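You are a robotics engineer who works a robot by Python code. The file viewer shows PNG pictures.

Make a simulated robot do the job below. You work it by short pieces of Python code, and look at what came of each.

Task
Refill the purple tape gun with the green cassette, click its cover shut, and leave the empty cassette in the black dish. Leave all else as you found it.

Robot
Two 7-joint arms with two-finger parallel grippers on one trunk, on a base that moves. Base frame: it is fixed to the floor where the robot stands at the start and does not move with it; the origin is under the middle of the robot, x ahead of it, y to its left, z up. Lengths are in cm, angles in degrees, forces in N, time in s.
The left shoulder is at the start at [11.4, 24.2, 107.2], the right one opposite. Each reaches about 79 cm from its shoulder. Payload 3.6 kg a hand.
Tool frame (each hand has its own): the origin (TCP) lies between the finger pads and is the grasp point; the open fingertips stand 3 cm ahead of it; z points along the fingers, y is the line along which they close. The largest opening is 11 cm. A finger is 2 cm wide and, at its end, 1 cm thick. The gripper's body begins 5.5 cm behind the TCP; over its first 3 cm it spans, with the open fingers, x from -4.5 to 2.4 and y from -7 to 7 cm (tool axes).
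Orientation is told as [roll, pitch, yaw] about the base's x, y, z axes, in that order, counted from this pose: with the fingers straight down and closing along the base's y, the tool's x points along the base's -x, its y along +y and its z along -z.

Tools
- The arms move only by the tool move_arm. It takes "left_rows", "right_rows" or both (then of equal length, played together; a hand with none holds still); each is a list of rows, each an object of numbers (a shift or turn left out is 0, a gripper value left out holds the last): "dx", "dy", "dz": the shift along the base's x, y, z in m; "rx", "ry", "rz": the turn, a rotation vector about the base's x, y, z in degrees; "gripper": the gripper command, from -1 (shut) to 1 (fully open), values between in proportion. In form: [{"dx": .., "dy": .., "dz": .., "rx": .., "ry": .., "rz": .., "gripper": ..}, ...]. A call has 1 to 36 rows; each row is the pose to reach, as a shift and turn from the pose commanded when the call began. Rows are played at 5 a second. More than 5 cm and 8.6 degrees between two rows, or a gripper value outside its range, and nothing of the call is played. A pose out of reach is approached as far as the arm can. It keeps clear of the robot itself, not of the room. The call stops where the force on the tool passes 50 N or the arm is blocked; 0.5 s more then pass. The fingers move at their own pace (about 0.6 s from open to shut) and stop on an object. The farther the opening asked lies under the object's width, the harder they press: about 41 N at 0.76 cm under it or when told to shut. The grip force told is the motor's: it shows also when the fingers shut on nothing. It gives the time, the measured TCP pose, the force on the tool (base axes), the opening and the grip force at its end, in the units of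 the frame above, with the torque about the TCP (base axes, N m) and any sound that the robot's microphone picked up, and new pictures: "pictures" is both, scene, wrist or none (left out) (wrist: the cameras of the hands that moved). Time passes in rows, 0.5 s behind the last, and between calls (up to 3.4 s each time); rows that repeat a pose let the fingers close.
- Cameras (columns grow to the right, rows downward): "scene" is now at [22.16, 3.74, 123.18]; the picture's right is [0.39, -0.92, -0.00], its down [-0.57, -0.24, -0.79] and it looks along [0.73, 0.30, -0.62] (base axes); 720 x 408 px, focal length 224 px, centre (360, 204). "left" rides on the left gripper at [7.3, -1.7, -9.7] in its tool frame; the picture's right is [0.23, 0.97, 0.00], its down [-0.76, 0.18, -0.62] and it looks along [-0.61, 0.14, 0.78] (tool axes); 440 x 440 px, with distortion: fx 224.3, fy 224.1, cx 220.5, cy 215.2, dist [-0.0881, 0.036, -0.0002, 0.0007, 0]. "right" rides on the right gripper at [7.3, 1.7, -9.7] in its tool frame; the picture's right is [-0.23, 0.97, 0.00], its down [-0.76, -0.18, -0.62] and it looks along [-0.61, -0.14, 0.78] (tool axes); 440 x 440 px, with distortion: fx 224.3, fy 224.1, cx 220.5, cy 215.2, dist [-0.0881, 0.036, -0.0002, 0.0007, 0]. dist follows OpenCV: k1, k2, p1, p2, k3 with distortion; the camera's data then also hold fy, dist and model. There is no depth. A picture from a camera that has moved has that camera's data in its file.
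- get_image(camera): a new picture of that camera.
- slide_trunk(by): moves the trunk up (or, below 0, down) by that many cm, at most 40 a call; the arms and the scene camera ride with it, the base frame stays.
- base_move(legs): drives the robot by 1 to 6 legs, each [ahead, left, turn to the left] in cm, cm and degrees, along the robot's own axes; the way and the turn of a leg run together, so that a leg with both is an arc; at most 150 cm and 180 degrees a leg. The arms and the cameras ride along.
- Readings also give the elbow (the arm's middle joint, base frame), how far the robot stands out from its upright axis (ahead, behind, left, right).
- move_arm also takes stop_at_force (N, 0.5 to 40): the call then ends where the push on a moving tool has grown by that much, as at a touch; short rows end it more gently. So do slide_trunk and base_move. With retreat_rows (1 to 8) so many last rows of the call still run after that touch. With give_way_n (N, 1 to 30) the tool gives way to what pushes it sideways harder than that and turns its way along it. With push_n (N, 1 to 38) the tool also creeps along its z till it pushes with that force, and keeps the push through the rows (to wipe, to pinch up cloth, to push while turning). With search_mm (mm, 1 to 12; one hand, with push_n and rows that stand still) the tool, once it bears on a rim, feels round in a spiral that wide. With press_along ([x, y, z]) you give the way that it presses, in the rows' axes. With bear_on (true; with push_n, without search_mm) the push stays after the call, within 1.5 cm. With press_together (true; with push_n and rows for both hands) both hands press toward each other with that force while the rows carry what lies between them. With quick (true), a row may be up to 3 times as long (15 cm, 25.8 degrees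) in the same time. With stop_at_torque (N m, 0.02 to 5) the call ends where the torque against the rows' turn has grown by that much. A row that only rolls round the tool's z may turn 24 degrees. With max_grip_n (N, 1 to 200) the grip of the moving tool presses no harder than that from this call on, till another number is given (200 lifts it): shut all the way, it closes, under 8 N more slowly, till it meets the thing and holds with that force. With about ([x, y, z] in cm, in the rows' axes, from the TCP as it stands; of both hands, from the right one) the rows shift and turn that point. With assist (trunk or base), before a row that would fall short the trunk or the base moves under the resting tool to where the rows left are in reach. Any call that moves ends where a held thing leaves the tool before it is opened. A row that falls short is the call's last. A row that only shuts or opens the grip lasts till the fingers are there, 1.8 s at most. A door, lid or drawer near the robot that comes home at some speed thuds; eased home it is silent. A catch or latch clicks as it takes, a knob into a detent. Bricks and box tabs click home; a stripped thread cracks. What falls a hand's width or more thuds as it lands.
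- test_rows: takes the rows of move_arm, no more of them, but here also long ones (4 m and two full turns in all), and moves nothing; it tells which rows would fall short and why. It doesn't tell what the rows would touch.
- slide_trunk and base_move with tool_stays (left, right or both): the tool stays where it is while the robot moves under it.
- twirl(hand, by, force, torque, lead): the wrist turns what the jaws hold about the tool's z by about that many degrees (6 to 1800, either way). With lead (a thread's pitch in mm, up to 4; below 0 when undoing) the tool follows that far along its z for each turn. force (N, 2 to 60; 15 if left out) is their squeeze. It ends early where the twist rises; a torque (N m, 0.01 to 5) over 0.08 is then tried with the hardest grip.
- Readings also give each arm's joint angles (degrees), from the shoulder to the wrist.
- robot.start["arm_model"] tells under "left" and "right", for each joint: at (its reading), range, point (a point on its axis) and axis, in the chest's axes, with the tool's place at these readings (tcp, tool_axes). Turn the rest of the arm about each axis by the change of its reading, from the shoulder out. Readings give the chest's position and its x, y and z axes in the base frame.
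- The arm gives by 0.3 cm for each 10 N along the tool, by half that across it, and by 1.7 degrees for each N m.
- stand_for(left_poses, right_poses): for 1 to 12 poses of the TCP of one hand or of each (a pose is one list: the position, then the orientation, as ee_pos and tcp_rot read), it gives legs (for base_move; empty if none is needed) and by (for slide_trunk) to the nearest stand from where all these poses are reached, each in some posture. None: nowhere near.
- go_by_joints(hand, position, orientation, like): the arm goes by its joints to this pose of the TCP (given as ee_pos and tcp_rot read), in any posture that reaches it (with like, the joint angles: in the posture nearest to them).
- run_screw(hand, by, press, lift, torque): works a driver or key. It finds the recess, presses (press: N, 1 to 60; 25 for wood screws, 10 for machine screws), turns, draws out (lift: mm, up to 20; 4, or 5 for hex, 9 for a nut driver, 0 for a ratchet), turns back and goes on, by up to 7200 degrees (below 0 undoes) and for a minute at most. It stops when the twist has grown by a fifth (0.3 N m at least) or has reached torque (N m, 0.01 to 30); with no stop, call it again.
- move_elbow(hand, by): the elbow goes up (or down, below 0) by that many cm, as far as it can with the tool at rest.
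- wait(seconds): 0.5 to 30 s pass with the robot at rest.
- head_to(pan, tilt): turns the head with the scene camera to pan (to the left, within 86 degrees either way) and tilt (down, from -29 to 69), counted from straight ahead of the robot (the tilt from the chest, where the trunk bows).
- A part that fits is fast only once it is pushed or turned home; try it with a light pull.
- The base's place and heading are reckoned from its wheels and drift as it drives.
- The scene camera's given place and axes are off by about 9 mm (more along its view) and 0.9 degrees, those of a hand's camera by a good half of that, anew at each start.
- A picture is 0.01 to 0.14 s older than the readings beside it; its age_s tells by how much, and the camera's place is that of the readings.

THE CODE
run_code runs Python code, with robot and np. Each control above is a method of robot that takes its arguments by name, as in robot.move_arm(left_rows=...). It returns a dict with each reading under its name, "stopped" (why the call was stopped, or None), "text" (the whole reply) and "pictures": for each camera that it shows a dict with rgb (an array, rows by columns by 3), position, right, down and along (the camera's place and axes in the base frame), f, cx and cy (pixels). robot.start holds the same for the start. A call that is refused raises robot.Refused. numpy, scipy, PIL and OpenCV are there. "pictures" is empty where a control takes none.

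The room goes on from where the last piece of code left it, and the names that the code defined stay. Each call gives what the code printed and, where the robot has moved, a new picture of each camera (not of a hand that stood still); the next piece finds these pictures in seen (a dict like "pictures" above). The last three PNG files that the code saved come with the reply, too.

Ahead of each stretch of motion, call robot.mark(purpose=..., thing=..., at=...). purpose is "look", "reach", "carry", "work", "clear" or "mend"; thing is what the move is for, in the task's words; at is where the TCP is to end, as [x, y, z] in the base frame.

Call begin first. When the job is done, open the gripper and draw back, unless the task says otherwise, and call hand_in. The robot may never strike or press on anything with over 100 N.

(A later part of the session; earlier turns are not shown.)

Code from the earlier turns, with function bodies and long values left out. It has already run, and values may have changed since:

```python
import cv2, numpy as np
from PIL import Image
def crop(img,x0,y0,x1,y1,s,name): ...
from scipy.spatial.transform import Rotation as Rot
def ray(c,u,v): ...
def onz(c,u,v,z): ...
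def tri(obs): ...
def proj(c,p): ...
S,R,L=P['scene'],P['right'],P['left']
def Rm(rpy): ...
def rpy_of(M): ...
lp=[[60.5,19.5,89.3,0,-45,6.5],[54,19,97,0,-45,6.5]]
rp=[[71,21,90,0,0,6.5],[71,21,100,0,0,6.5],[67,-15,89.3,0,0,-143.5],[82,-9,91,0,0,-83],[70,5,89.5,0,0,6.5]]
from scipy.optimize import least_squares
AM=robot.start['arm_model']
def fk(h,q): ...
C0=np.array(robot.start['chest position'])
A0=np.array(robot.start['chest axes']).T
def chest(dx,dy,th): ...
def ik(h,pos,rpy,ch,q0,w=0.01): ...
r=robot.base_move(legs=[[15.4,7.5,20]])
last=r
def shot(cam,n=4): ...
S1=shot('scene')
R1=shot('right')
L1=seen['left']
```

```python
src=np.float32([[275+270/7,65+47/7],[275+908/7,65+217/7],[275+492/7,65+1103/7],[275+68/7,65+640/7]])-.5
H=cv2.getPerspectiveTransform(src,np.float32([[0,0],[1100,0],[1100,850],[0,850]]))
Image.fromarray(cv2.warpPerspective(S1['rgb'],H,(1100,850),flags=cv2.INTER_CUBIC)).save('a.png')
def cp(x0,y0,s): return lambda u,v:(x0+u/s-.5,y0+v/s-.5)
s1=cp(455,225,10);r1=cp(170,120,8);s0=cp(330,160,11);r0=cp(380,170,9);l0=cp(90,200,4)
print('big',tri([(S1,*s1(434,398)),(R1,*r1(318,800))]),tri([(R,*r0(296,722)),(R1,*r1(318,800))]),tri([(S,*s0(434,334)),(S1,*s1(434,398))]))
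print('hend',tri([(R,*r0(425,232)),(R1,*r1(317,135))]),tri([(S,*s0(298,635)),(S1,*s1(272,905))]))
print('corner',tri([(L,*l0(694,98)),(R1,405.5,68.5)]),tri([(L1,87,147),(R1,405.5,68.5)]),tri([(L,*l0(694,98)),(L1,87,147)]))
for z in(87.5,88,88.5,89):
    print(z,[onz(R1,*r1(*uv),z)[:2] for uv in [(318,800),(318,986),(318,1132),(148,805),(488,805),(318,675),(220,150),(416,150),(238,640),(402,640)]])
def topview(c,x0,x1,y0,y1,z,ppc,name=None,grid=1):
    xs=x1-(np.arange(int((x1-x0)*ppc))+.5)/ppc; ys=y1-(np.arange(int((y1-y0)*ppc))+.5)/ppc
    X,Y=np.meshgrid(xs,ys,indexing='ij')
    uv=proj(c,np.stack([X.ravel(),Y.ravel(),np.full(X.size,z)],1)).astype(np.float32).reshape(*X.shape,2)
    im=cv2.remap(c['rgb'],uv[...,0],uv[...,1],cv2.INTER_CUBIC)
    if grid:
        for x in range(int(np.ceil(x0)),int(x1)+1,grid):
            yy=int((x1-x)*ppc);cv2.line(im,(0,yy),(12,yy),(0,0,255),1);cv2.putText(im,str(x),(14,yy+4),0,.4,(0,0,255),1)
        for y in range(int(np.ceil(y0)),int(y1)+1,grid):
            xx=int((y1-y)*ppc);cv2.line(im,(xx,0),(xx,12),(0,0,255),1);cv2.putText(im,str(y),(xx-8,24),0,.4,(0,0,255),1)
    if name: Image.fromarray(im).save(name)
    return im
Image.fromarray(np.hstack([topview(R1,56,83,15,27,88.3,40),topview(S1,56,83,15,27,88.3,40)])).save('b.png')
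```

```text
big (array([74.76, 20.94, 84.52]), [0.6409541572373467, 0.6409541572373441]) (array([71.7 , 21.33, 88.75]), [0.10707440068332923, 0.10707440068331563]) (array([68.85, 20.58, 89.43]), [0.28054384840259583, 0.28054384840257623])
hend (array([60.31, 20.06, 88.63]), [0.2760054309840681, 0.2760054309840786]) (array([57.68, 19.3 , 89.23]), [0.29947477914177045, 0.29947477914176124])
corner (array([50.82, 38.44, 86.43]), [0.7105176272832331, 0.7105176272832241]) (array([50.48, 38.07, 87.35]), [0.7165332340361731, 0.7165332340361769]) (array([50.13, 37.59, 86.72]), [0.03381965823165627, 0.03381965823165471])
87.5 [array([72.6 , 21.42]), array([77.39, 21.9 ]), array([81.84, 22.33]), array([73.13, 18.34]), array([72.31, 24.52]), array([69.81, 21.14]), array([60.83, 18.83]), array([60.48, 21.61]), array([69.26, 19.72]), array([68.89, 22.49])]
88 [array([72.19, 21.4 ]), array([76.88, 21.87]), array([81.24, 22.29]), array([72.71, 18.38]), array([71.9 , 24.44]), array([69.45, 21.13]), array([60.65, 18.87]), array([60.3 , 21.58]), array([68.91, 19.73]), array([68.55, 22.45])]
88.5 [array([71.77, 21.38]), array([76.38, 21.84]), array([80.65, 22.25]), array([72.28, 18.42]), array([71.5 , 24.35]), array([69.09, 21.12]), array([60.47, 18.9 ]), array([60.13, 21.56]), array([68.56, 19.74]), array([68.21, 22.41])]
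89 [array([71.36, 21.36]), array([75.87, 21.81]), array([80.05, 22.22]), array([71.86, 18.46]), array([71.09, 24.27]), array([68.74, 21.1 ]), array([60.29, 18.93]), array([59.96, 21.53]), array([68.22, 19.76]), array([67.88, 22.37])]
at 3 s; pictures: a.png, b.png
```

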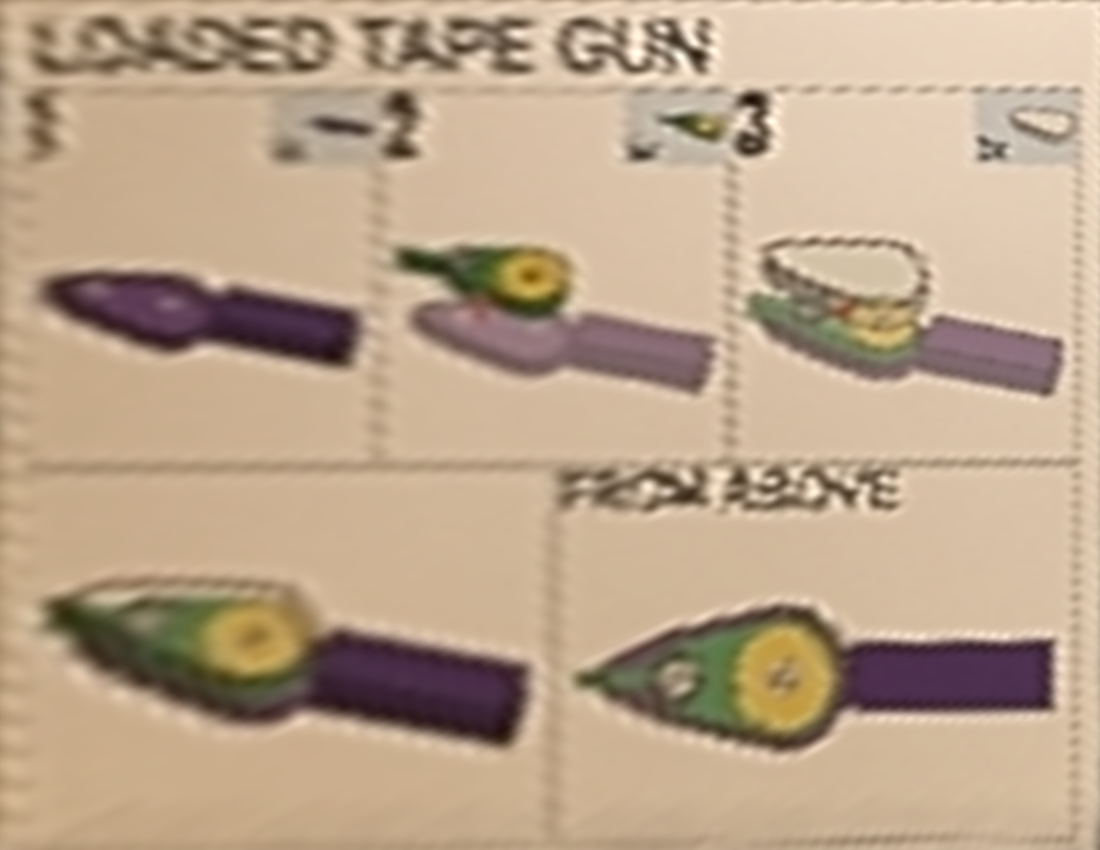

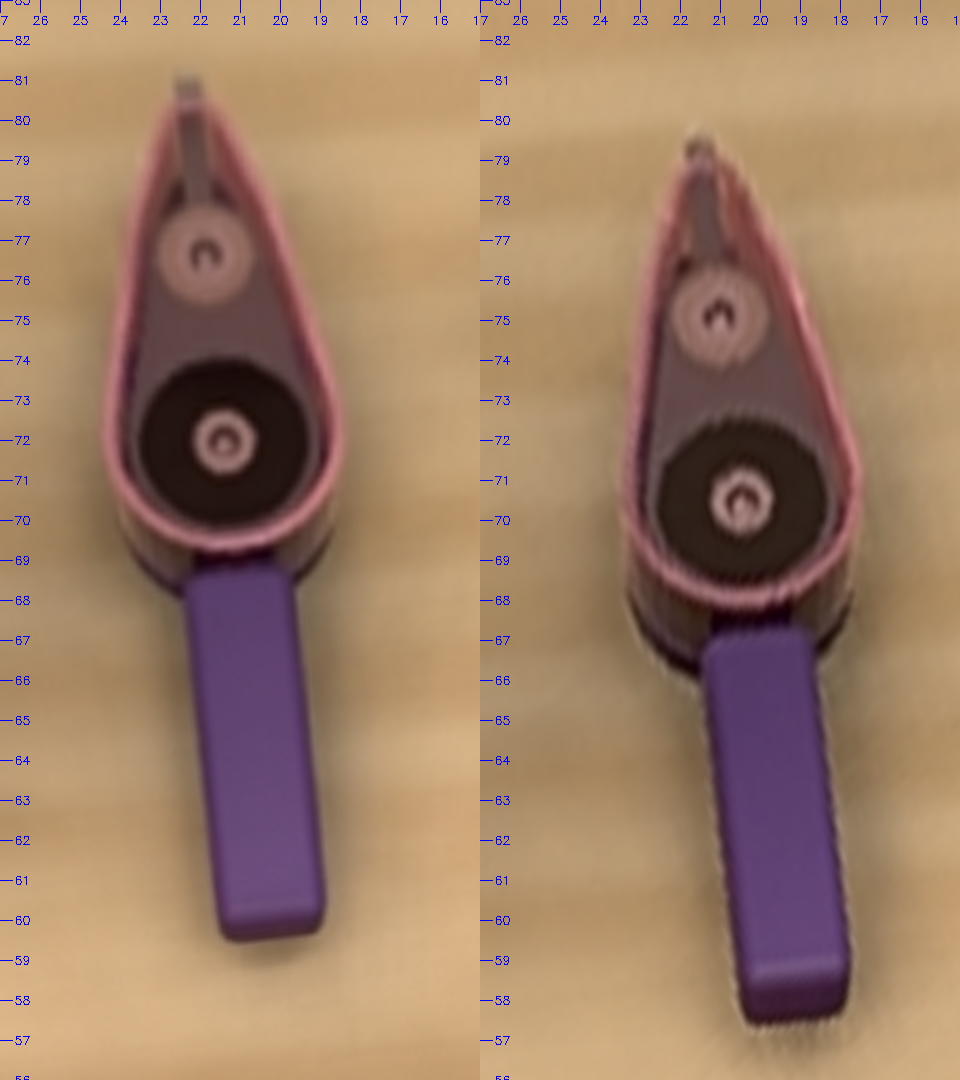

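```python
L1=shot('left')
def pose(r,h): return np.array(r[h+'_ee_pos']),Rm(r[h+'_tcp_rot'])
def camtool(c,r,h):
    p,M=pose(r,h);d=dict(c)
    d['position']=M.T@(c['position']-p)
    for k in('right','down','along'): d[k]=M.T@c[k]
    return d
ims=[]
for c,h in((R1,'right'),(L1,'left')):
    ct=camtool(c,last,h);print({k:ct[k] for k in('position','right','down','along')})
    row=[]
    for sy in(-1,1):
        pts=[[x,sy*y,3] for x,y in((-1,5.5),(1,5.5),(1,6.5),(-1,6.5))]+[[-1,sy*5.5,0],[1,sy*5.5,0]]
        uv=proj(ct,pts);x0,y0=(uv[:2].mean(0)-[40,15]).astype(int);print(h,x0,y0)
        im=cv2.resize(c['rgb'][y0:y0+80,x0:x0+80],None,fx=8,fy=8,interpolation=cv2.INTER_CUBIC)
        im=(255*(im/255.)**.6).astype(np.uint8)
        for u,v in uv: cv2.circle(im,(int((u+.5-x0)*8),int((v+.5-y0)*8)),3,(255,0,0),-1)
        row.append(im)
    ims.append(np.hstack(row))
Image.fromarray(ims[0]).save('a.png');Image.fromarray(ims[1]).save('b.png')
```

```text
{'position': array([ 7.29,  1.61, -9.69]), 'right': array([-0.23,  0.97,  0.  ]), 'down': array([-0.76, -0.18, -0.62]), 'along': array([-0.61, -0.14,  0.78])}
right 104 183
right 267 150
{'position': array([ 7.23, -1.85, -9.63]), 'right': array([ 0.23,  0.97, -0.  ]), 'down': array([-0.76,  0.18, -0.62]), 'along': array([-0.61,  0.15,  0.78])}
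left 96 151
left 259 184
at 3 s; pictures: a.png, b.png
```

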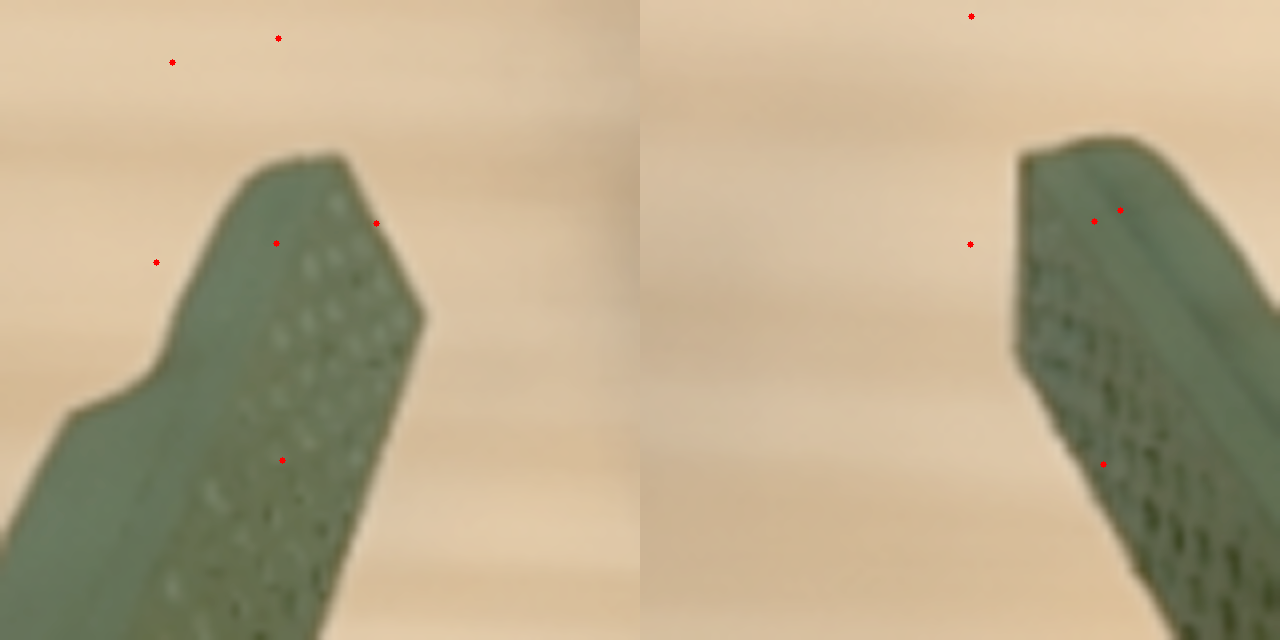

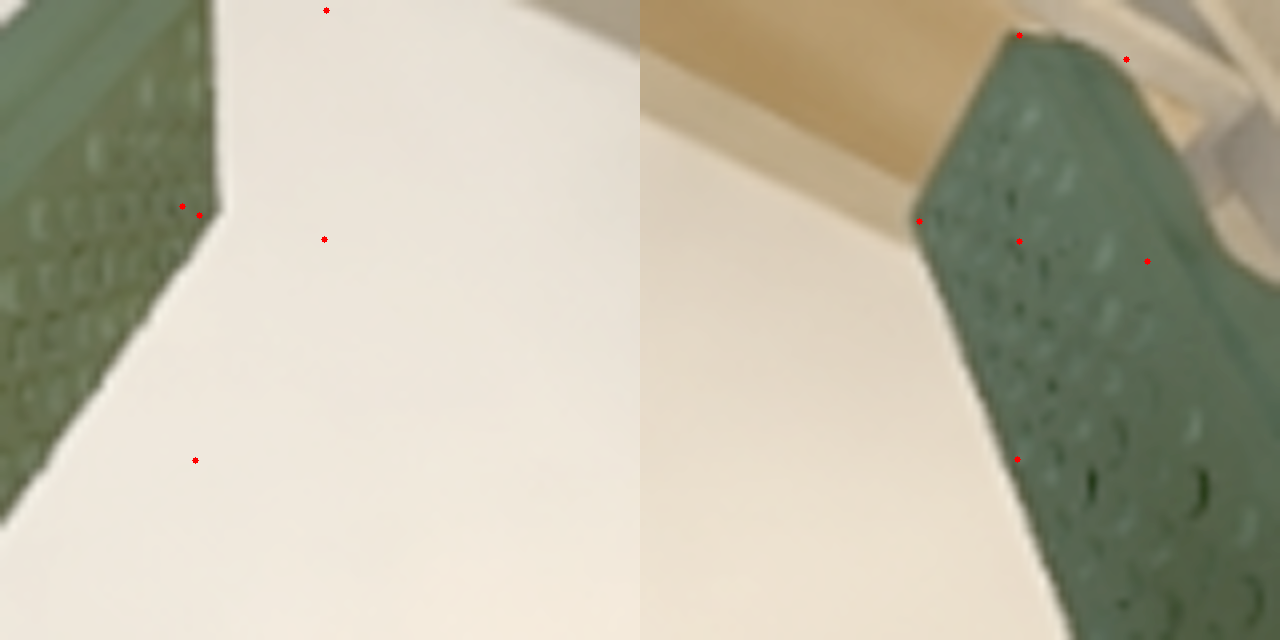

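```python
def tiles(c,pts,half=16,s=10,g=.6):
    out=[]
    for u,v in pts:
        x0,y0=int(u)-half,int(v)-half
        pad=cv2.copyMakeBorder(c['rgb'],60,60,60,60,cv2.BORDER_CONSTANT)
        im=cv2.resize(pad[y0+60:y0+60+2*half,x0+60:x0+60+2*half],None,fx=s,fy=s,interpolation=cv2.INTER_CUBIC)
        im=(255*(im/255.)**g).astype(np.uint8)
        cv2.circle(im,(int((u+.5-x0)*s),int((v+.5-y0)*s)),2,(255,0,0),-1);out.append(im)
    return np.hstack(out)
def darkc(c,u,v,rad):
    g=c['rgb'].astype(float)[...,1];x0=max(0,int(u)-rad);y0=int(v)-rad
    p=g[y0:int(v)+rad+1,x0:int(u)+rad+1];bg=np.percentile(p,70)
    m=(p<bg*.55).astype(np.uint8)
    n,lab,st,ce=cv2.connectedComponentsWithStats(m);k=1+np.argmax(st[1:,4])
    pts=np.argwhere(lab==k)[:,::-1];hull=cv2.convexHull(pts.astype(np.float32));M=cv2.moments(hull)
    return (x0+M['m10']/M['m00'],y0+M['m01']/M['m00'])
scR=[darkc(R1,*p) for p in[(82,330,11),(139,327,12),(310,309,14),(390,299,15)]]
scL=[darkc(L1,*p) for p in[(10,274,16),(110,290,16),(325,318,13),(395,326,13)]]
fR=[(104+340/8-.5,183+153/8-.5),(104+428/8-.5,183+317/8-.5),(267+380/8-.5,150+153/8-.5),(267+374/8-.5,150+355/8-.5)]
fL=[(122.2,148.6),(96+221/8-.5,151+212/8-.5),(259+368/8-.5,184+30/8-.5),(259+269/8-.5,184+215/8-.5)]
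print(scR,scL)
Image.fromarray(np.vstack([tiles(R1,fR),tiles(L1,fL),tiles(R1,scR),tiles(L1,scL)])).save('a.png')
```

```text
[(81.52592592592592, 330.6607407407407), (138.71119133574007, 326.18050541516243), (309.63798449612403, 308.81937984496125), (389.90041493775936, 298.2420470262794)] [(10.322678843226788, 274.0690005073567), (109.98855721393035, 290.33034825870647), (324.5187687687688, 317.8618618618619), (394.1553672316384, 325.2118644067797)]
at 3 s; pictures: a.png
```

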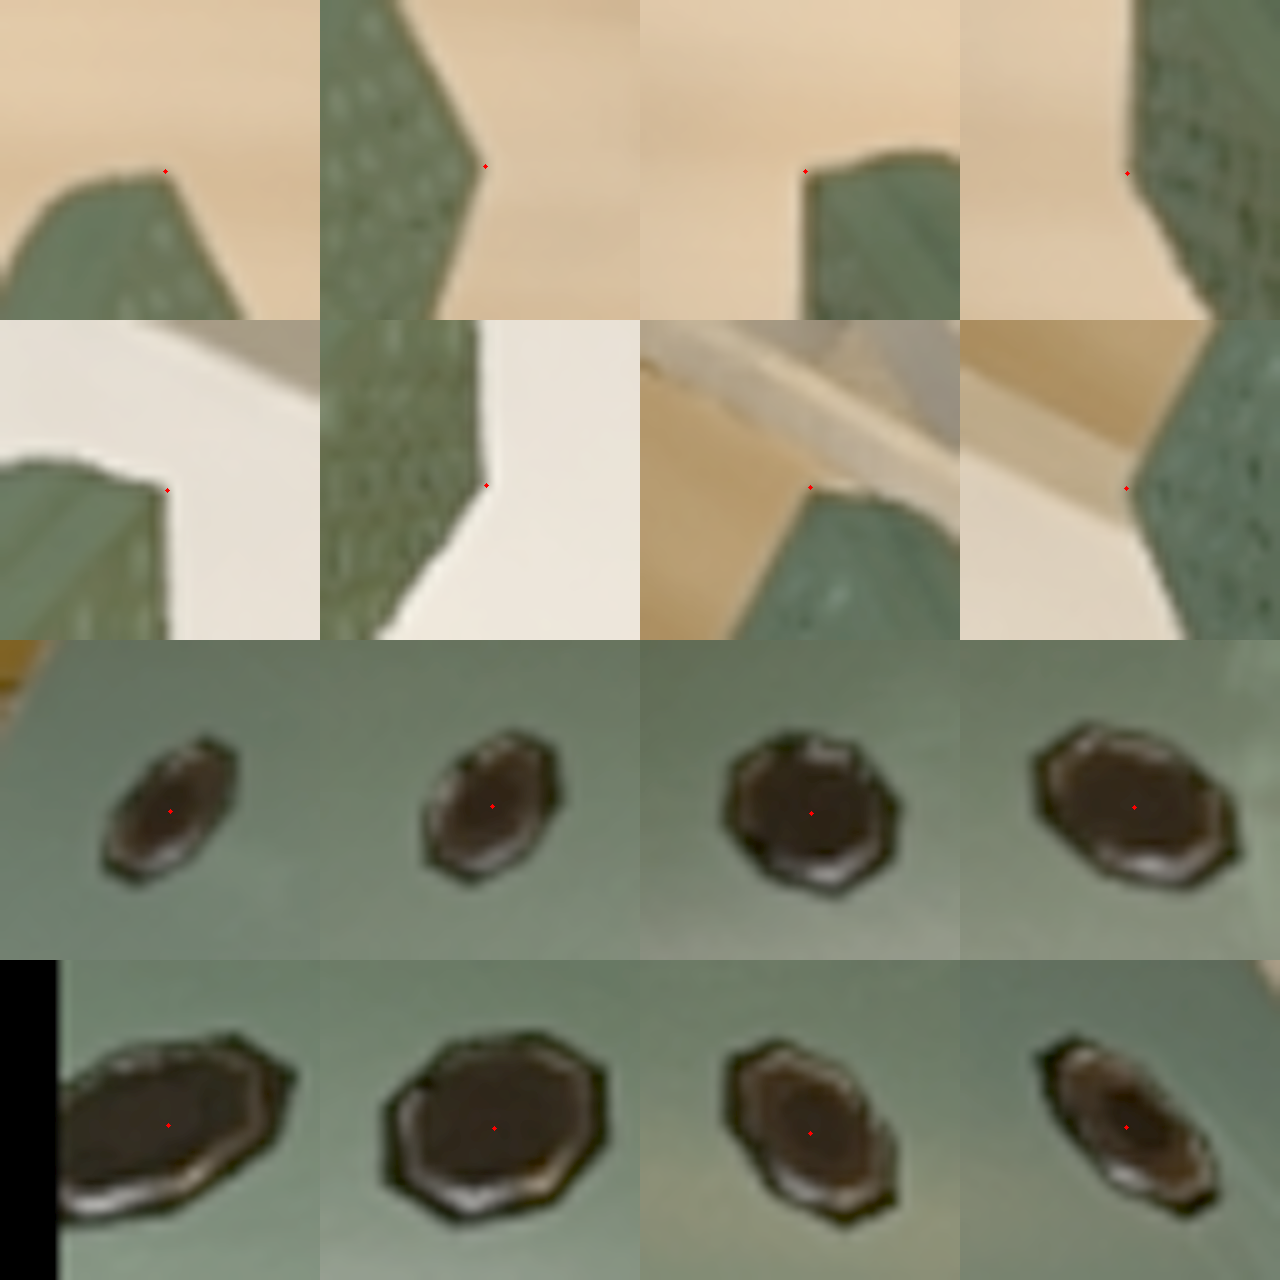

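```python
def adj(c,x,od=None):
    # x: 3 shifts (cam axes, cm), 3 turns (cam axes, deg)
    d=dict(c);B=np.stack([c['right'],c['down'],c['along']],1)
    pos=np.array(c['position'])+B@x[:3];B=B@Rot.from_rotvec(x[3:6],degrees=True).as_matrix()
    if od is not None:
        Z=Rot.from_euler('z',od[2],degrees=True).as_matrix();pos=Z@pos+[od[0],od[1],0];B=Z@B
    d['position']=pos;d['right'],d['down'],d['along']=B.T;return d
def avgc(a):
    d=dict(a[0])
    for k in('position','right','down','along'): d[k]=np.mean([x[k] for x in a],0)
    return d
CT={'right':[camtool(R,robot.start,'right'),camtool(R1,last,'right')],'left':[camtool(L,robot.start,'left'),camtool(L1,last,'left')]}
np.set_printoptions(precision=3)
for h in CT:
    for c in CT[h]: print(h,c['position'],c['right'],c['along'])
scL[0]=(9.0,274.3)
Image.fromarray(np.vstack([np.hstack([tiles(R1,[(405.5,68.5)]),tiles(L1,[(87,147)]),tiles(L,[l0(694,98)])]),np.hstack([tiles(S1,[(352,287),(437,187)]),tiles(R1,[(305,294)])])])).save('a.png')
```

```text
right [ 7.247  1.63  -9.637] [-0.227  0.974 -0.001] [-0.608 -0.141  0.781]
right [ 7.293  1.607 -9.695] [-0.227  0.974  0.001] [-0.607 -0.142  0.782]
left [ 7.263 -1.891 -9.573] [ 0.226  0.974 -0.003] [-0.607  0.143  0.782]
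left [ 7.23  -1.846 -9.634] [ 0.23   0.973 -0.002] [-0.606  0.145  0.782]
at 3 s; pictures: a.png
```

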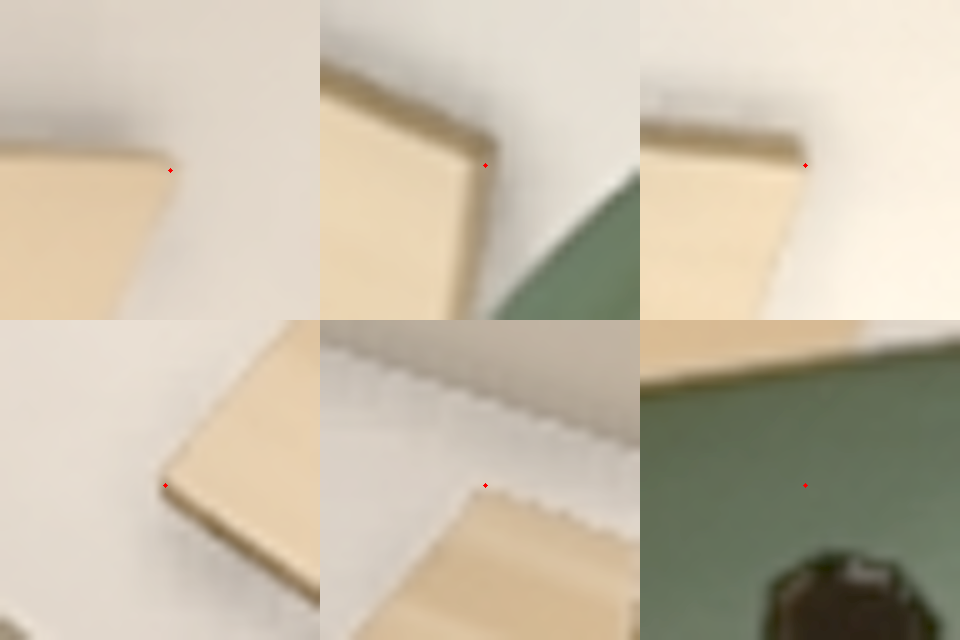

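```python
def nomcam(h):
    c=dict(CT[h][0]);s=1 if h=='right' else -1
    a=np.array([-.607,-.142*s,.782]);a/=np.linalg.norm(a);rr=np.array([-.2275*s,.9738,0]);rr-=a*(a@rr);rr/=np.linalg.norm(rr)
    c['position']=np.array([7.27,1.7*s,-9.66]);c['along']=a;c['right']=rr;c['down']=np.cross(a,rr);return c
NC={h:nomcam(h) for h in('left','right')}
VIEWS={'S':(S,'scene',1),'R':(R,'right',1),'L':(L,'left',1),'S1':(S1,'scene',0),'R1':(R1,'right',0),'L1':(L1,'left',0)}
OBS={'big':[('S',s0(434,334)),('R',r0(296,722)),('S1',s1(434,398)),('R1',r1(318,800))],
'small':[('S',s0(480,239)),('S1',s1(481,243)),('R1',r1(318,986))],
'hend':[('S',s0(298,635)),('R',r0(425,232)),('L',l0(168,217)),('S1',s1(272,905)),('R1',r1(317,135))],
'corner':[('L',l0(694,98)),('R1',(406.6,67.7)),('L1',(85.3,147.5)),('S1',(351.3,286.2))],
'corner2':[('S',(332,155)),('S1',(436.5,187.2))],
'gb':[('S',cp(480,215,9)(320,221)),('R',cp(140,210,7)(421,362))],
'gs':[('S',cp(480,215,9)(488,373)),('R',cp(140,210,7)(260,275))]}
FING=[('right',11.0,fR),('left',11.0,fL)]
EXTRA=[]
CI={'left':0,'right':6,'scene':12}
def bundle(verbose=True):
    global CAL,PT,OD,TP
    names=list(OBS);p0=[]
    for n in names:
        v,uv=OBS[n][-1];p0+=list(PT[n]) if 'PT' in globals() and n in PT else list(onz(VIEWS[v][0],*uv,88))
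    x0=np.r_[np.zeros(21),[.9,3,2.4,-6.5,2.4,4.8,0],p0]
    def f(x,show=False):
        res=[]
        for k,i in CI.items():
            sp,sa=(.9,.7) if k=='scene' else (.5,.4)
            res+=list(x[i:i+3]/sp)+list(x[i+3:i+6]/sa)
        od=x[18:21];res+=list(od/[.3,.3,.4])
        w,zt,sx,sz,y1,y2,dw=x[21:28];res+=[(w-.95)/.1,(zt-3)/.05,(sx-2.4)/.5,(sz+6.5)/1,dw/.03]
        for h,wd,uv in FING:
            c=adj(NC[h],x[CI[h]:CI[h]+6]);y=wd/2+dw
            e=proj(c,[[w,-y,zt],[-w,-y,zt],[w,y,zt],[-w,y,zt]])-np.array(uv,float);e=np.nan_to_num(e);res+=list(e.ravel()/.4)
            if show: print(h,wd,e.ravel().round(1))
        for h,uv in(('right',scR),('left',scL)):
            c=adj(NC[h],x[CI[h]:CI[h]+6]);e=proj(c,[[sx,y,sz] for y in(-y2,-y1,y1,y2)])-uv;res+=list(e.ravel()/.6)
            if show: print(h,'screws',e.ravel().round(1))
        pts={n:x[28+3*j:31+3*j] for j,n in enumerate(names)}
        for n in names:
            es=[]
            for v,uv in OBS[n]:
                c,k,o=VIEWS[v];e=proj(adj(c,x[CI[k]:CI[k]+6],od if o else None),pts[n])[0]-uv;res+=list(e/.7);es.append((v,e.round(1).tolist()))
            if show: print(n,pts[n].round(2),es)
        for g in EXTRA: res+=list(np.atleast_1d(g(pts)))
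        return np.array(res)
    s=least_squares(f,x0,loss='soft_l1',f_scale=2);x=s.x
    CAL={k:x[i:i+6] for k,i in CI.items()};OD=x[18:21];TP=x[21:28];PT={n:x[28+3*j:31+3*j] for j,n in enumerate(names)}
    if verbose: f(x,True);print(CAL,OD,TP)
EXTRA=[lambda p:[(p['big'][2]-p['small'][2])/.03,(p['gb'][2]-p['gs'][2])/.03,(p['corner'][2]-p['corner2'][2])/.05]]
bundle()
def cal(c,k): return adj(c,CAL[k])
```

```text
right 11.0 [ 0.2 -0.1  0.  -0.1 -0.   0.2  0.1 -0.1]
left 11.0 [-0.  -0.1  0.   0.1  0.1 -0.   0.   0.1]
right screws [-0.2  0.2 -0.1  0.3  0.1 -0.1 -0.1 -0.2]
left screws [-0.1  0.4  0.2 -0.1 -0.  -0.2 -0.1 -0.2]
big [70.41 20.69 88.88] [('S', [-0.1, -0.1]), ('R', [-0.2, 0.8]), ('S1', [-0.2, 0.2]), ('R1', [0.2, -0.4])]
small [74.98 21.15 88.88] [('S', [-0.1, -0.1]), ('S1', [0.3, 0.2]), ('R1', [0.2, 0.0])]
hend [59.29 19.5  88.51] [('S', [0.2, -0.1]), ('R', [-0.1, -0.9]), ('L', [-0.7, 0.3]), ('S1', [-0.4, -0.1]), ('R1', [0.1, 0.4])]
corner [50.21 38.1  86.66] [('L', [1.1, 0.5]), ('R1', [-0.2, 0.1]), ('L1', [-0.0, -0.7]), ('S1', [0.3, -0.0])]
corner2 [89.74 42.42 86.66] [('S', [-0.3, 0.1]), ('S1', [0.2, -0.0])]
gb [ 66.34 -13.82  87.68] [('S', [0.0, -0.1]), ('R', [0.0, -0.1])]
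gs [ 62.58 -16.6   87.68] [('S', [-0.0, 0.1]), ('R', [0.0, 0.0])]
{'left': array([ 0.465, -0.033,  0.97 , -0.052, -0.429, -0.23 ]), 'right': array([-0.476, -0.927, -0.263, -0.197, -0.221, -0.265]), 'scene': array([0.564, 0.021, 1.229, 0.55 , 0.318, 0.378])} [0.138 0.26  0.04 ] [ 0.933  2.99   2.334 -6.329  2.46   4.476  0.006]
at 3 s; pictures: none, as the robot has not moved
```

```python
from scipy.spatial.transform import Slerp
from scipy.interpolate import PchipInterpolator
def toolpose(c,h):
    n=NC[h];Bn=np.stack([n['right'],n['down'],n['along']],1);B=np.stack([c['right'],c['down'],c['along']],1)
    M=Rot.from_matrix(B@Bn.T).as_matrix();return np.array(c['position'])-M@n['position'],M
CMD={'left':list(toolpose(L1,'left'))+[11.],'right':list(toolpose(R1,'right'))+[11.]}
for h in CMD: print(h,CMD[h][0],rpy_of(CMD[h][1]))
def gv(w): return float(np.clip(w/5.5-1,-1,1))
def row(h,p,M,w=None):
    d=(np.array(p,float)-CMD[h][0])/100;rv=Rot.from_matrix(M@CMD[h][1].T).as_rotvec(degrees=True)
    o=dict(dx=d[0],dy=d[1],dz=d[2],rx=rv[0],ry=rv[1],rz=rv[2]);o={k:float(v) for k,v in o.items()}
    if w is not None:o['gripper']=gv(w)
    return o
def T(lw=None,rw=None):
    kw={}
    if lw: kw['left_rows']=[row('left',p[:3],Rm(p[3:6])) for p in lw]
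    if rw: kw['right_rows']=[row('right',p[:3],Rm(p[3:6])) for p in rw]
    print(robot.test_rows(**kw)['text']);print('--')
lw=[[48,38,100,0,-15,15],[54,24,97,0,-35,8],[59,19.5,94,0,-42,5.7],[63,19.9,89.8,0,-42,5.7],[63,19.9,89.8,0,-42,5.7]]
rw=[[66,21,102,0,0,-45],[70.4,20.7,100,0,0,-110],[70.4,20.7,97,0,0,-174.3],[70.4,20.7,95,0,0,-174.3],[70.4,20.7,90.3,0,0,-174.3]]
T(lw,rw)
rw2=[p[:5]+[5.7] for p in rw]
T(lw,rw2)
more=[[70.4,20.7,96,0,0,-174.3],[71,7,90,0,0,-174.3],[76,0,97,0,0,-220],[81,-9,91,0,0,-264],[66.3,-13.8,96,0,0,-323.5],[66.3,-13.8,89.8,0,0,-323.5]]
T(lw+[lw[-1]]*len(more),rw+more)
Sc=cal(S1,'scene');Rc=cal(R1,'right')
Image.fromarray(np.hstack([topview(Rc,56,83,15,27,88.7,40),topview(Sc,56,83,15,27,88.7,40)])).save('a.png')
Image.fromarray(np.hstack([topview(Rc,50,95,-22,28,88.7,14,grid=5),topview(Sc,50,95,-22,28,88.7,14,grid=5)])).save('b.png')
```

```text
left [ 39.381  49.571 102.35 ] [-0.084  0.055 20.765]
right [ 59.104  21.34  103.096] [-0.04   0.197 20.612]
right hand would fall short: row 3, 4, 5 (row 3: joint 7 at its end (1 is at the shoulder); short by 1.4 cm and 145.0 degrees; another posture of the arm reaches the last pose; with assist the robot looks for a place from which the rows are in reach)
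--
every row is in reach
--
right hand would fall short: row 3, 4, 5, 6, 7, 8, 9, 10, 11 (row 3: joint 7 at its end (1 is at the shoulder); short by 1.4 cm and 145.0 degrees; another posture of the arm reaches the last pose; with assist the robot looks for a place from which the rows are in reach)
--
at 3 s; pictures: scene, a.png, b.png
```

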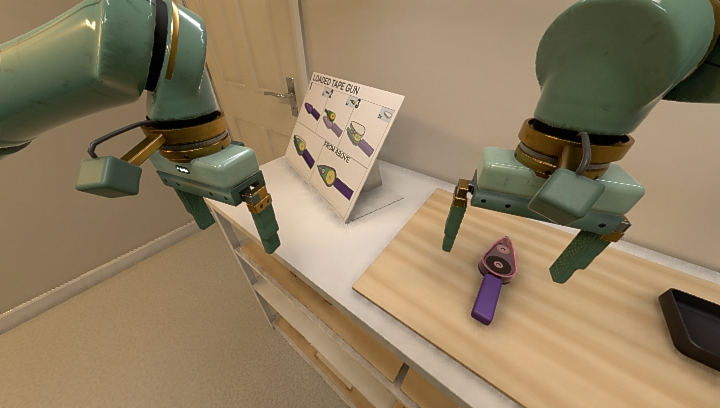

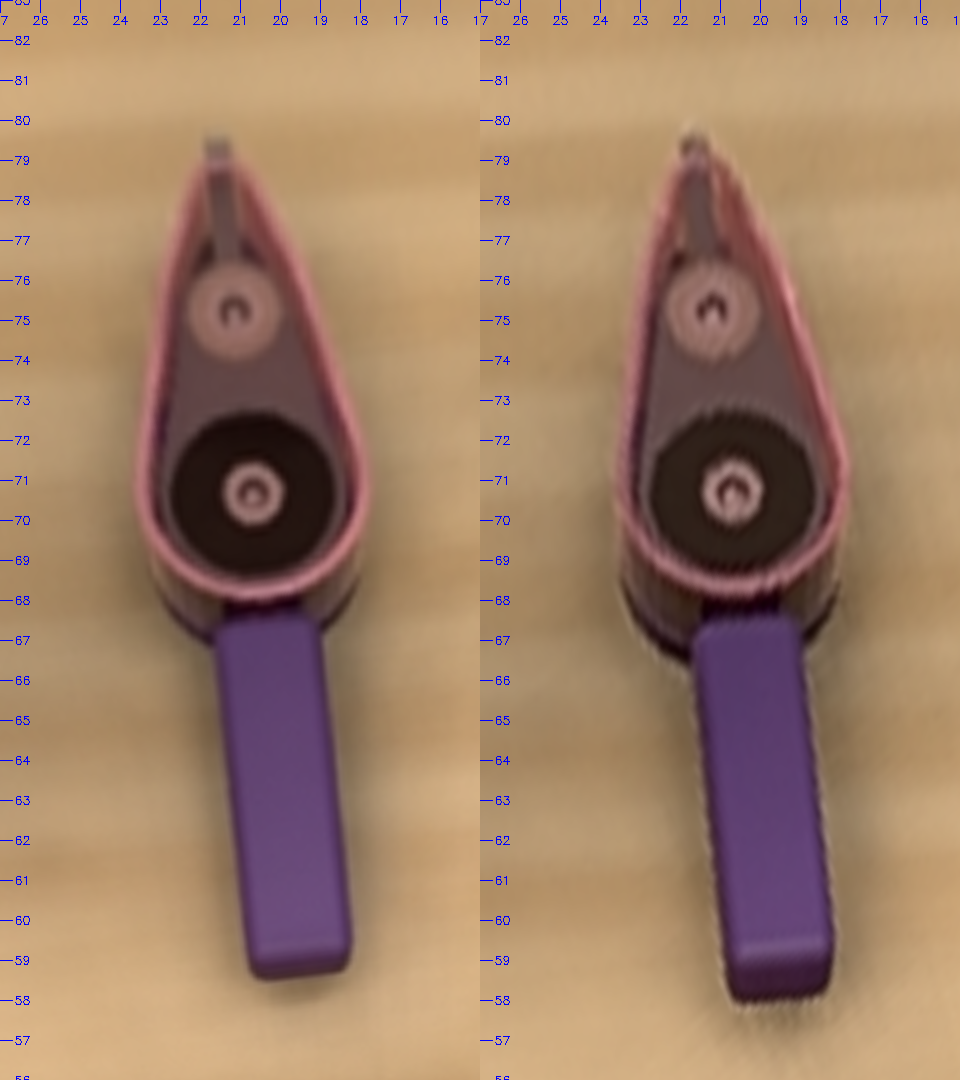

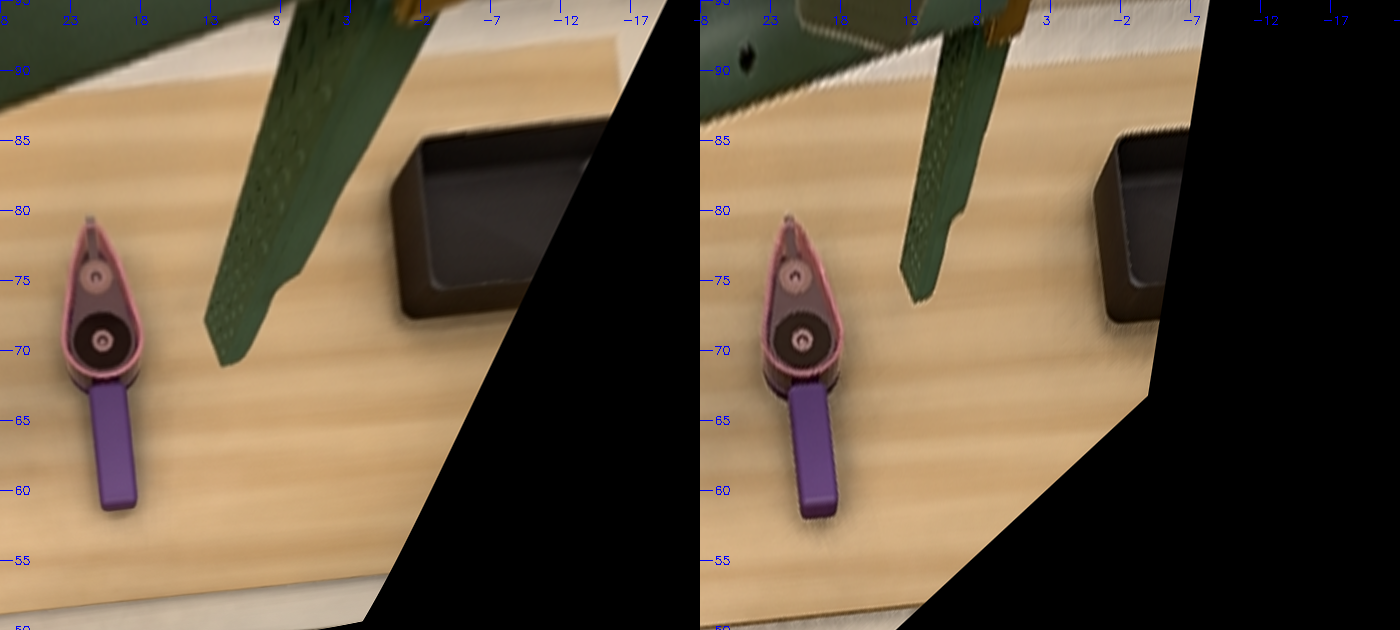

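```python
def mkrows(h,poses):
    out=[];prev=np.zeros(3)
    for p,M,w in poses:
        o=row(h,p,M,w);rv=np.array([o['rx'],o['ry'],o['rz']]);a=np.linalg.norm(rv)
        if a>1e-6:
            alt=rv/a*(a-360)
            if np.linalg.norm(alt-prev)<np.linalg.norm(rv-prev): rv=alt
        o['rx'],o['ry'],o['rz']=map(float,rv);prev=rv;out.append(o)
    return out
def T(lw=None,rw=None):
    kw={}
    if lw: kw['left_rows']=mkrows('left',[(p[:3],Rm(p[3:6]),None) for p in lw])
    if rw: kw['right_rows']=mkrows('right',[(p[:3],Rm(p[3:6]),None) for p in rw])
    print(robot.test_rows(**kw)['text']);print('--')
T(lw,rw)
T(lw+[lw[-1]]*len(more),rw+more)
ch=(np.array(last['chest position']),np.array(last['chest axes']).T)
q=np.array(last['right_joint angles'])
for p in rw+more:
    q,e,el=ik('right',p[:3],p[3:],ch,q);print('  R',p,q.round(0),round(e,2),el.round(1))
q=np.array(last['left_joint angles'])
for p in lw:
    q,e,el=ik('left',p[:3],p[3:],ch,q);print('  L',p,q.round(0),round(e,2),el.round(1))
crop(S1['rgb'],430,100,660,300,5,'a.png')
crop(S1['rgb'],60,100,290,270,5,'b.png')
```

```text
every row is in reach
--
every row is in reach
--
  R [66, 21, 102, 0, 0, -45] [ 130.   22.  -98.   91. -104.  111.  -84.] 0.02 [ 62.2  -7.6 119.2]
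  R [70.4, 20.7, 100, 0, 0, -110] [ 124.   22.  -96.   83. -111.  114.  -27.] 0.02 [ 63.2  -7.2 116.5]
  R [70.4, 20.7, 97, 0, 0, -174.3] [ 115.   23.  -89.   85. -121.  118.   37.] 0.02 [ 64.1  -7.3 112.5]
  R [70.4, 20.7, 95, 0, 0, -174.3] [ 113.   24.  -89.   86. -122.  116.   39.] 0.0 [ 64.3  -7.5 111.3]
  R [70.4, 20.7, 90.3, 0, 0, -174.3] [ 107.   24.  -89.   88. -125.  112.   42.] 0.0 [ 64.6  -7.6 108.4]
  R [70.4, 20.7, 96, 0, 0, -174.3] [ 114.   23.  -89.   86. -122.  117.   38.] 0.0 [ 64.2  -7.4 111.9]
  R [71, 7, 90, 0, 0, -174.3] [ 108.   48.  -91.  106. -124.  111.   36.] 0.01 [ 62.2 -20.6 108.4]
  R [76, 0, 97, 0, 0, -220] [ 115.   55.  -88.   96. -126.  124.   60.] 0.01 [ 60.4 -23.9 110.9]
  R [81, -9, 91, 0, 0, -264] [ 105.   62.  -85.   86. -130.  117.   89.] 0.01 [ 58.6 -27.1 107.4]
  R [66.3, -13.8, 96, 0, 0, -323.5] [ 109.   86.  -78.  122. -128.  129.  154.] 0.03 [ 48.8 -35.8 108.1]
  R [66.3, -13.8, 89.8, 0, 0, -323.5] [ 102.   88.  -83.  124. -126.  113.  163.] 0.01 [ 48.1 -36.3 107.3]
  L [48, 38, 100, 0, -15, 15] [ 119.   43.  -79.  133.  136. -119.  126.] 0.01 [ 32.   63.  113.6]
  L [54, 24, 97, 0, -35, 8] [ 114.   13.  -86.  130.  108. -120.  143.] 0.01 [ 43.4  51.4 112.4]
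  L [59, 19.5, 94, 0, -42, 5.7] [ 107.    4.  -90.  120.   91. -118.  138.] 0.01 [ 45.7  47.2 108.5]
  L [63, 19.9, 89.8, 0, -42, 5.7] [ 101.    5.  -93.  111.   79. -110.  128.] 0.01 [ 45.6  47.2 104.8]
  L [63, 19.9, 89.8, 0, -42, 5.7] [ 101.    5.  -93.  111.   79. -110.  128.] 0.0 [ 45.6  47.2 104.8]
at 3 s; pictures: scene, a.png, b.png
```

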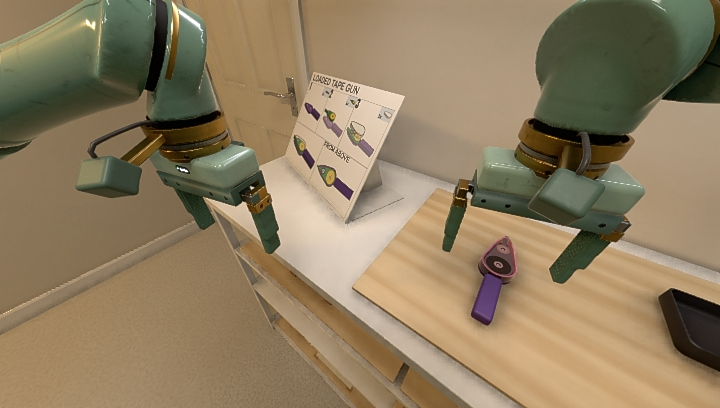

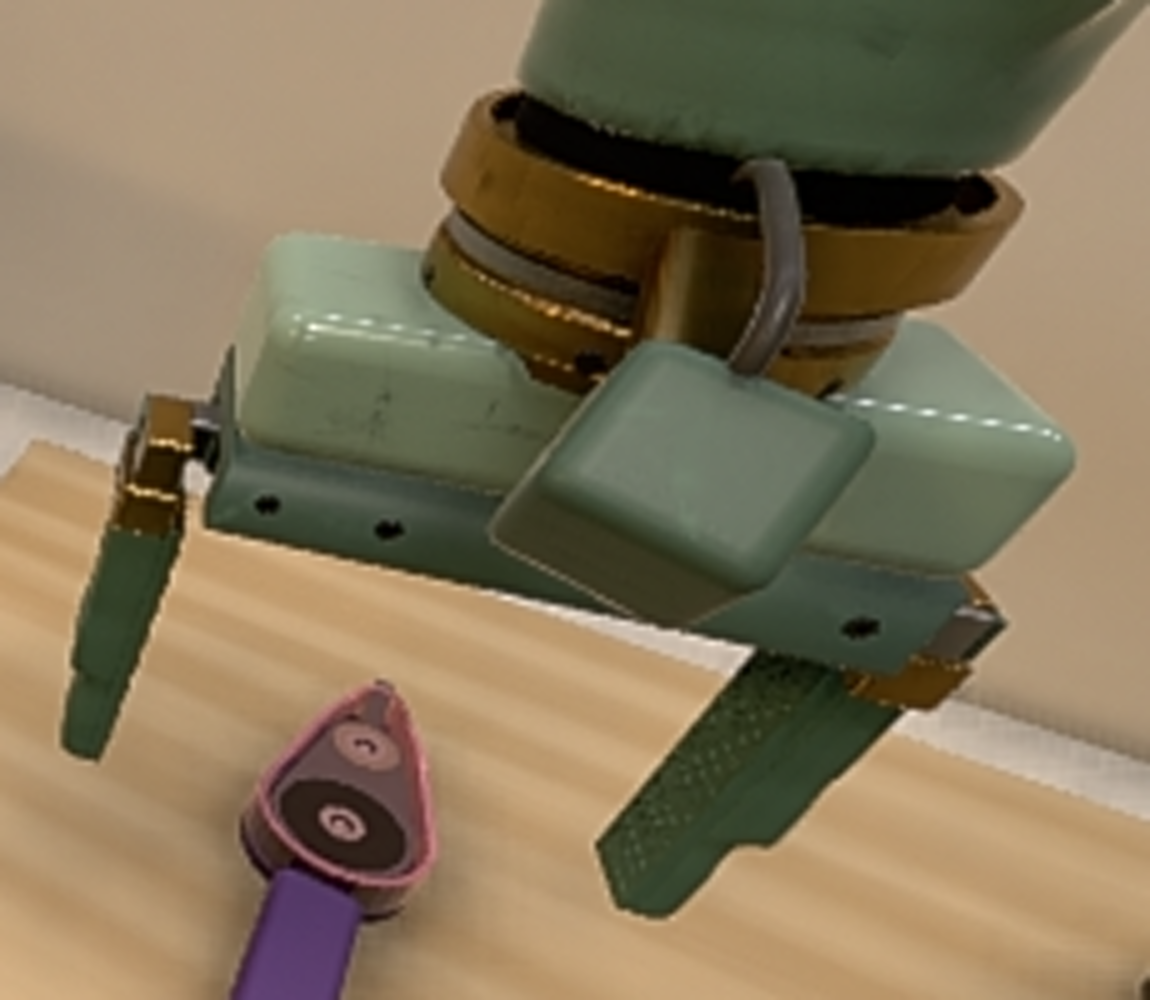

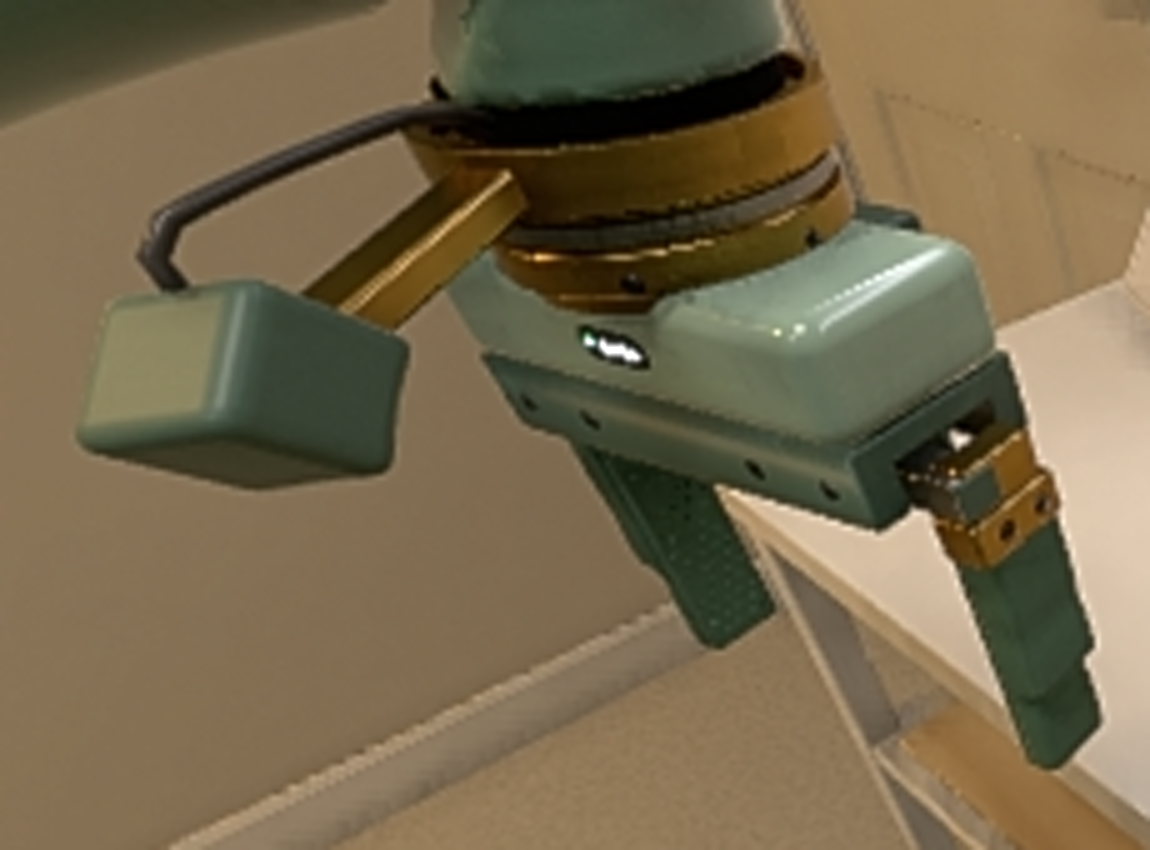

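```python
def unw(h,rpy):
    c=rpy_of(CMD[h][1]);c[2]+=360*round((YAW[h]-c[2])/360);return c
YAW={'left':20.7,'right':20.6}
def path(h,wps,n,ts=None,ease=True):
    # wps: [x,y,z,roll,pitch,yaw,width]
    W=np.array([np.r_[CMD[h][0],unw(h,None),CMD[h][2]]]+[np.array(w,float) for w in wps])
    if ts is None:
        d=np.maximum(np.linalg.norm(np.diff(W[:,:3],axis=0),axis=1)/3,np.linalg.norm(np.diff(W[:,3:6],axis=0),axis=1)/8)+1e-3
        ts=np.cumsum(d)/d.sum()
    f=PchipInterpolator(np.r_[0,ts],W)
    v=np.ones(n)
    if ease and n>=5: v[0]=.5;v[-1]=.35;v[-2]=.7
    X=f(np.clip(np.cumsum(v)/v.sum(),0,1))
    return [(x[:3],Rm(x[3:6]),x[6]) for x in X]
KEYS=('ee_pos','tcp_rot','ft_force','torque','grip_width','grasp_force')
def go(left=None,right=None,test=False,full=False,**kw):
    global last
    if left: kw['left_rows']=mkrows('left',left)
    if right: kw['right_rows']=mkrows('right',right)
    if test:
        for k in('left_rows','right_rows'):
            if k in kw:
                a=np.array([[0]*6]+[[o[j] for j in('dx','dy','dz','rx','ry','rz')] for o in kw[k]]);d=np.diff(a,axis=0)
                print(k,len(d),np.linalg.norm(d[:,:3],axis=1).max()*100,np.linalg.norm(d[:,3:],axis=1).max())
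        t=robot.test_rows(**{k:v for k,v in kw.items() if k.endswith('_rows')})['text'];print(t);return t
    r=robot.move_arm(**kw);last=r
    for h,ps in(('left',left),('right',right)):
        if ps:
            for p in ps:
                y=rpy_of(p[1])[2];YAW[h]=y+360*round((YAW[h]-y)/360)
            CMD[h]=[np.array(ps[-1][0],float),ps[-1][1],ps[-1][2] if ps[-1][2] is not None else CMD[h][2]]
            if r['stopped'] or 'push_n' in kw or 'give_way_n' in kw:
                CMD[h][:2]=toolpose(robot.get_image(camera=h)['pictures'][h],h)
    print('\n'.join(l for l in r['text'].split('\n') if full or not l.startswith(('trunk','robot x','stands','chest a','head pan','left_elbow','right_elbow'))))
    return r
lpth=path('left',[[46,41,101,0,-14,16,9],[54,25,98,0,-34,8,6.5],[60,19.6,93.6,0,-42,5.8,5.5]],27,ts=[.4,.75,1])
rpth=path('right',[[67,21,102,0,0,-38,10],[70.5,20.7,99,0,0,-116,8.7],[70.5,20.7,95.5,0,0,-174.2,8]],27,ts=[.3,.7,1])
t=go(lpth,rpth,test=True)
if 'every row' in t:
    robot.mark(purpose="look",thing="tape gun, green cassette and black dish",at=[59.1,21.4,103.1])
    r=robot.head_to(pan=-36,tilt=34);S2=shot('scene');Image.fromarray(cv2.resize(S2['rgb'],None,fx=2,fy=2,interpolation=cv2.INTER_CUBIC)).save('a.png')
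    robot.mark(purpose="reach",thing="cover of the purple tape gun",at=[70.5,20.7,95.5])
    go(lpth,rpth)
```

```text
left_rows 27 2.327167495195169 2.7320015039347965
right_rows 27 1.2955842291496102 7.651610630345403
every row is in reach
t: 10.9
left_ee_pos: [59.91, 19.7, 93.54]
left_tcp_rot: [0.0, -41.8, 5.7]
left_ft_force: [0.3, -1.6, 0.5]
left_torque: [-0.02, -0.01, -0.01]
left_grip_width: 5.51
left_grasp_force: 0.0
left_joint angles: [107.6, 4.8, -90.7, 118.1, 89.0, -115.9, 135.9]
right_ee_pos: [70.59, 20.65, 95.58]
right_tcp_rot: [0.1, -0.5, -173.9]
right_ft_force: [0.4, 0.9, 0.6]
right_torque: [0.01, 0.0, 0.03]
right_grip_width: 8.03
right_grasp_force: 0.2
right_joint angles: [117.0, 23.5, -93.5, 85.7, -115.9, 112.6, 39.7]
left joints allow a turn about the tool's z of: [300.0, -30.0]
right joints allow a turn about the tool's z of: [150.0, -210.0]
chest position: [22.99, 13.32, 107.78]
at 11 s; pictures: scene, right, left, a.png
```

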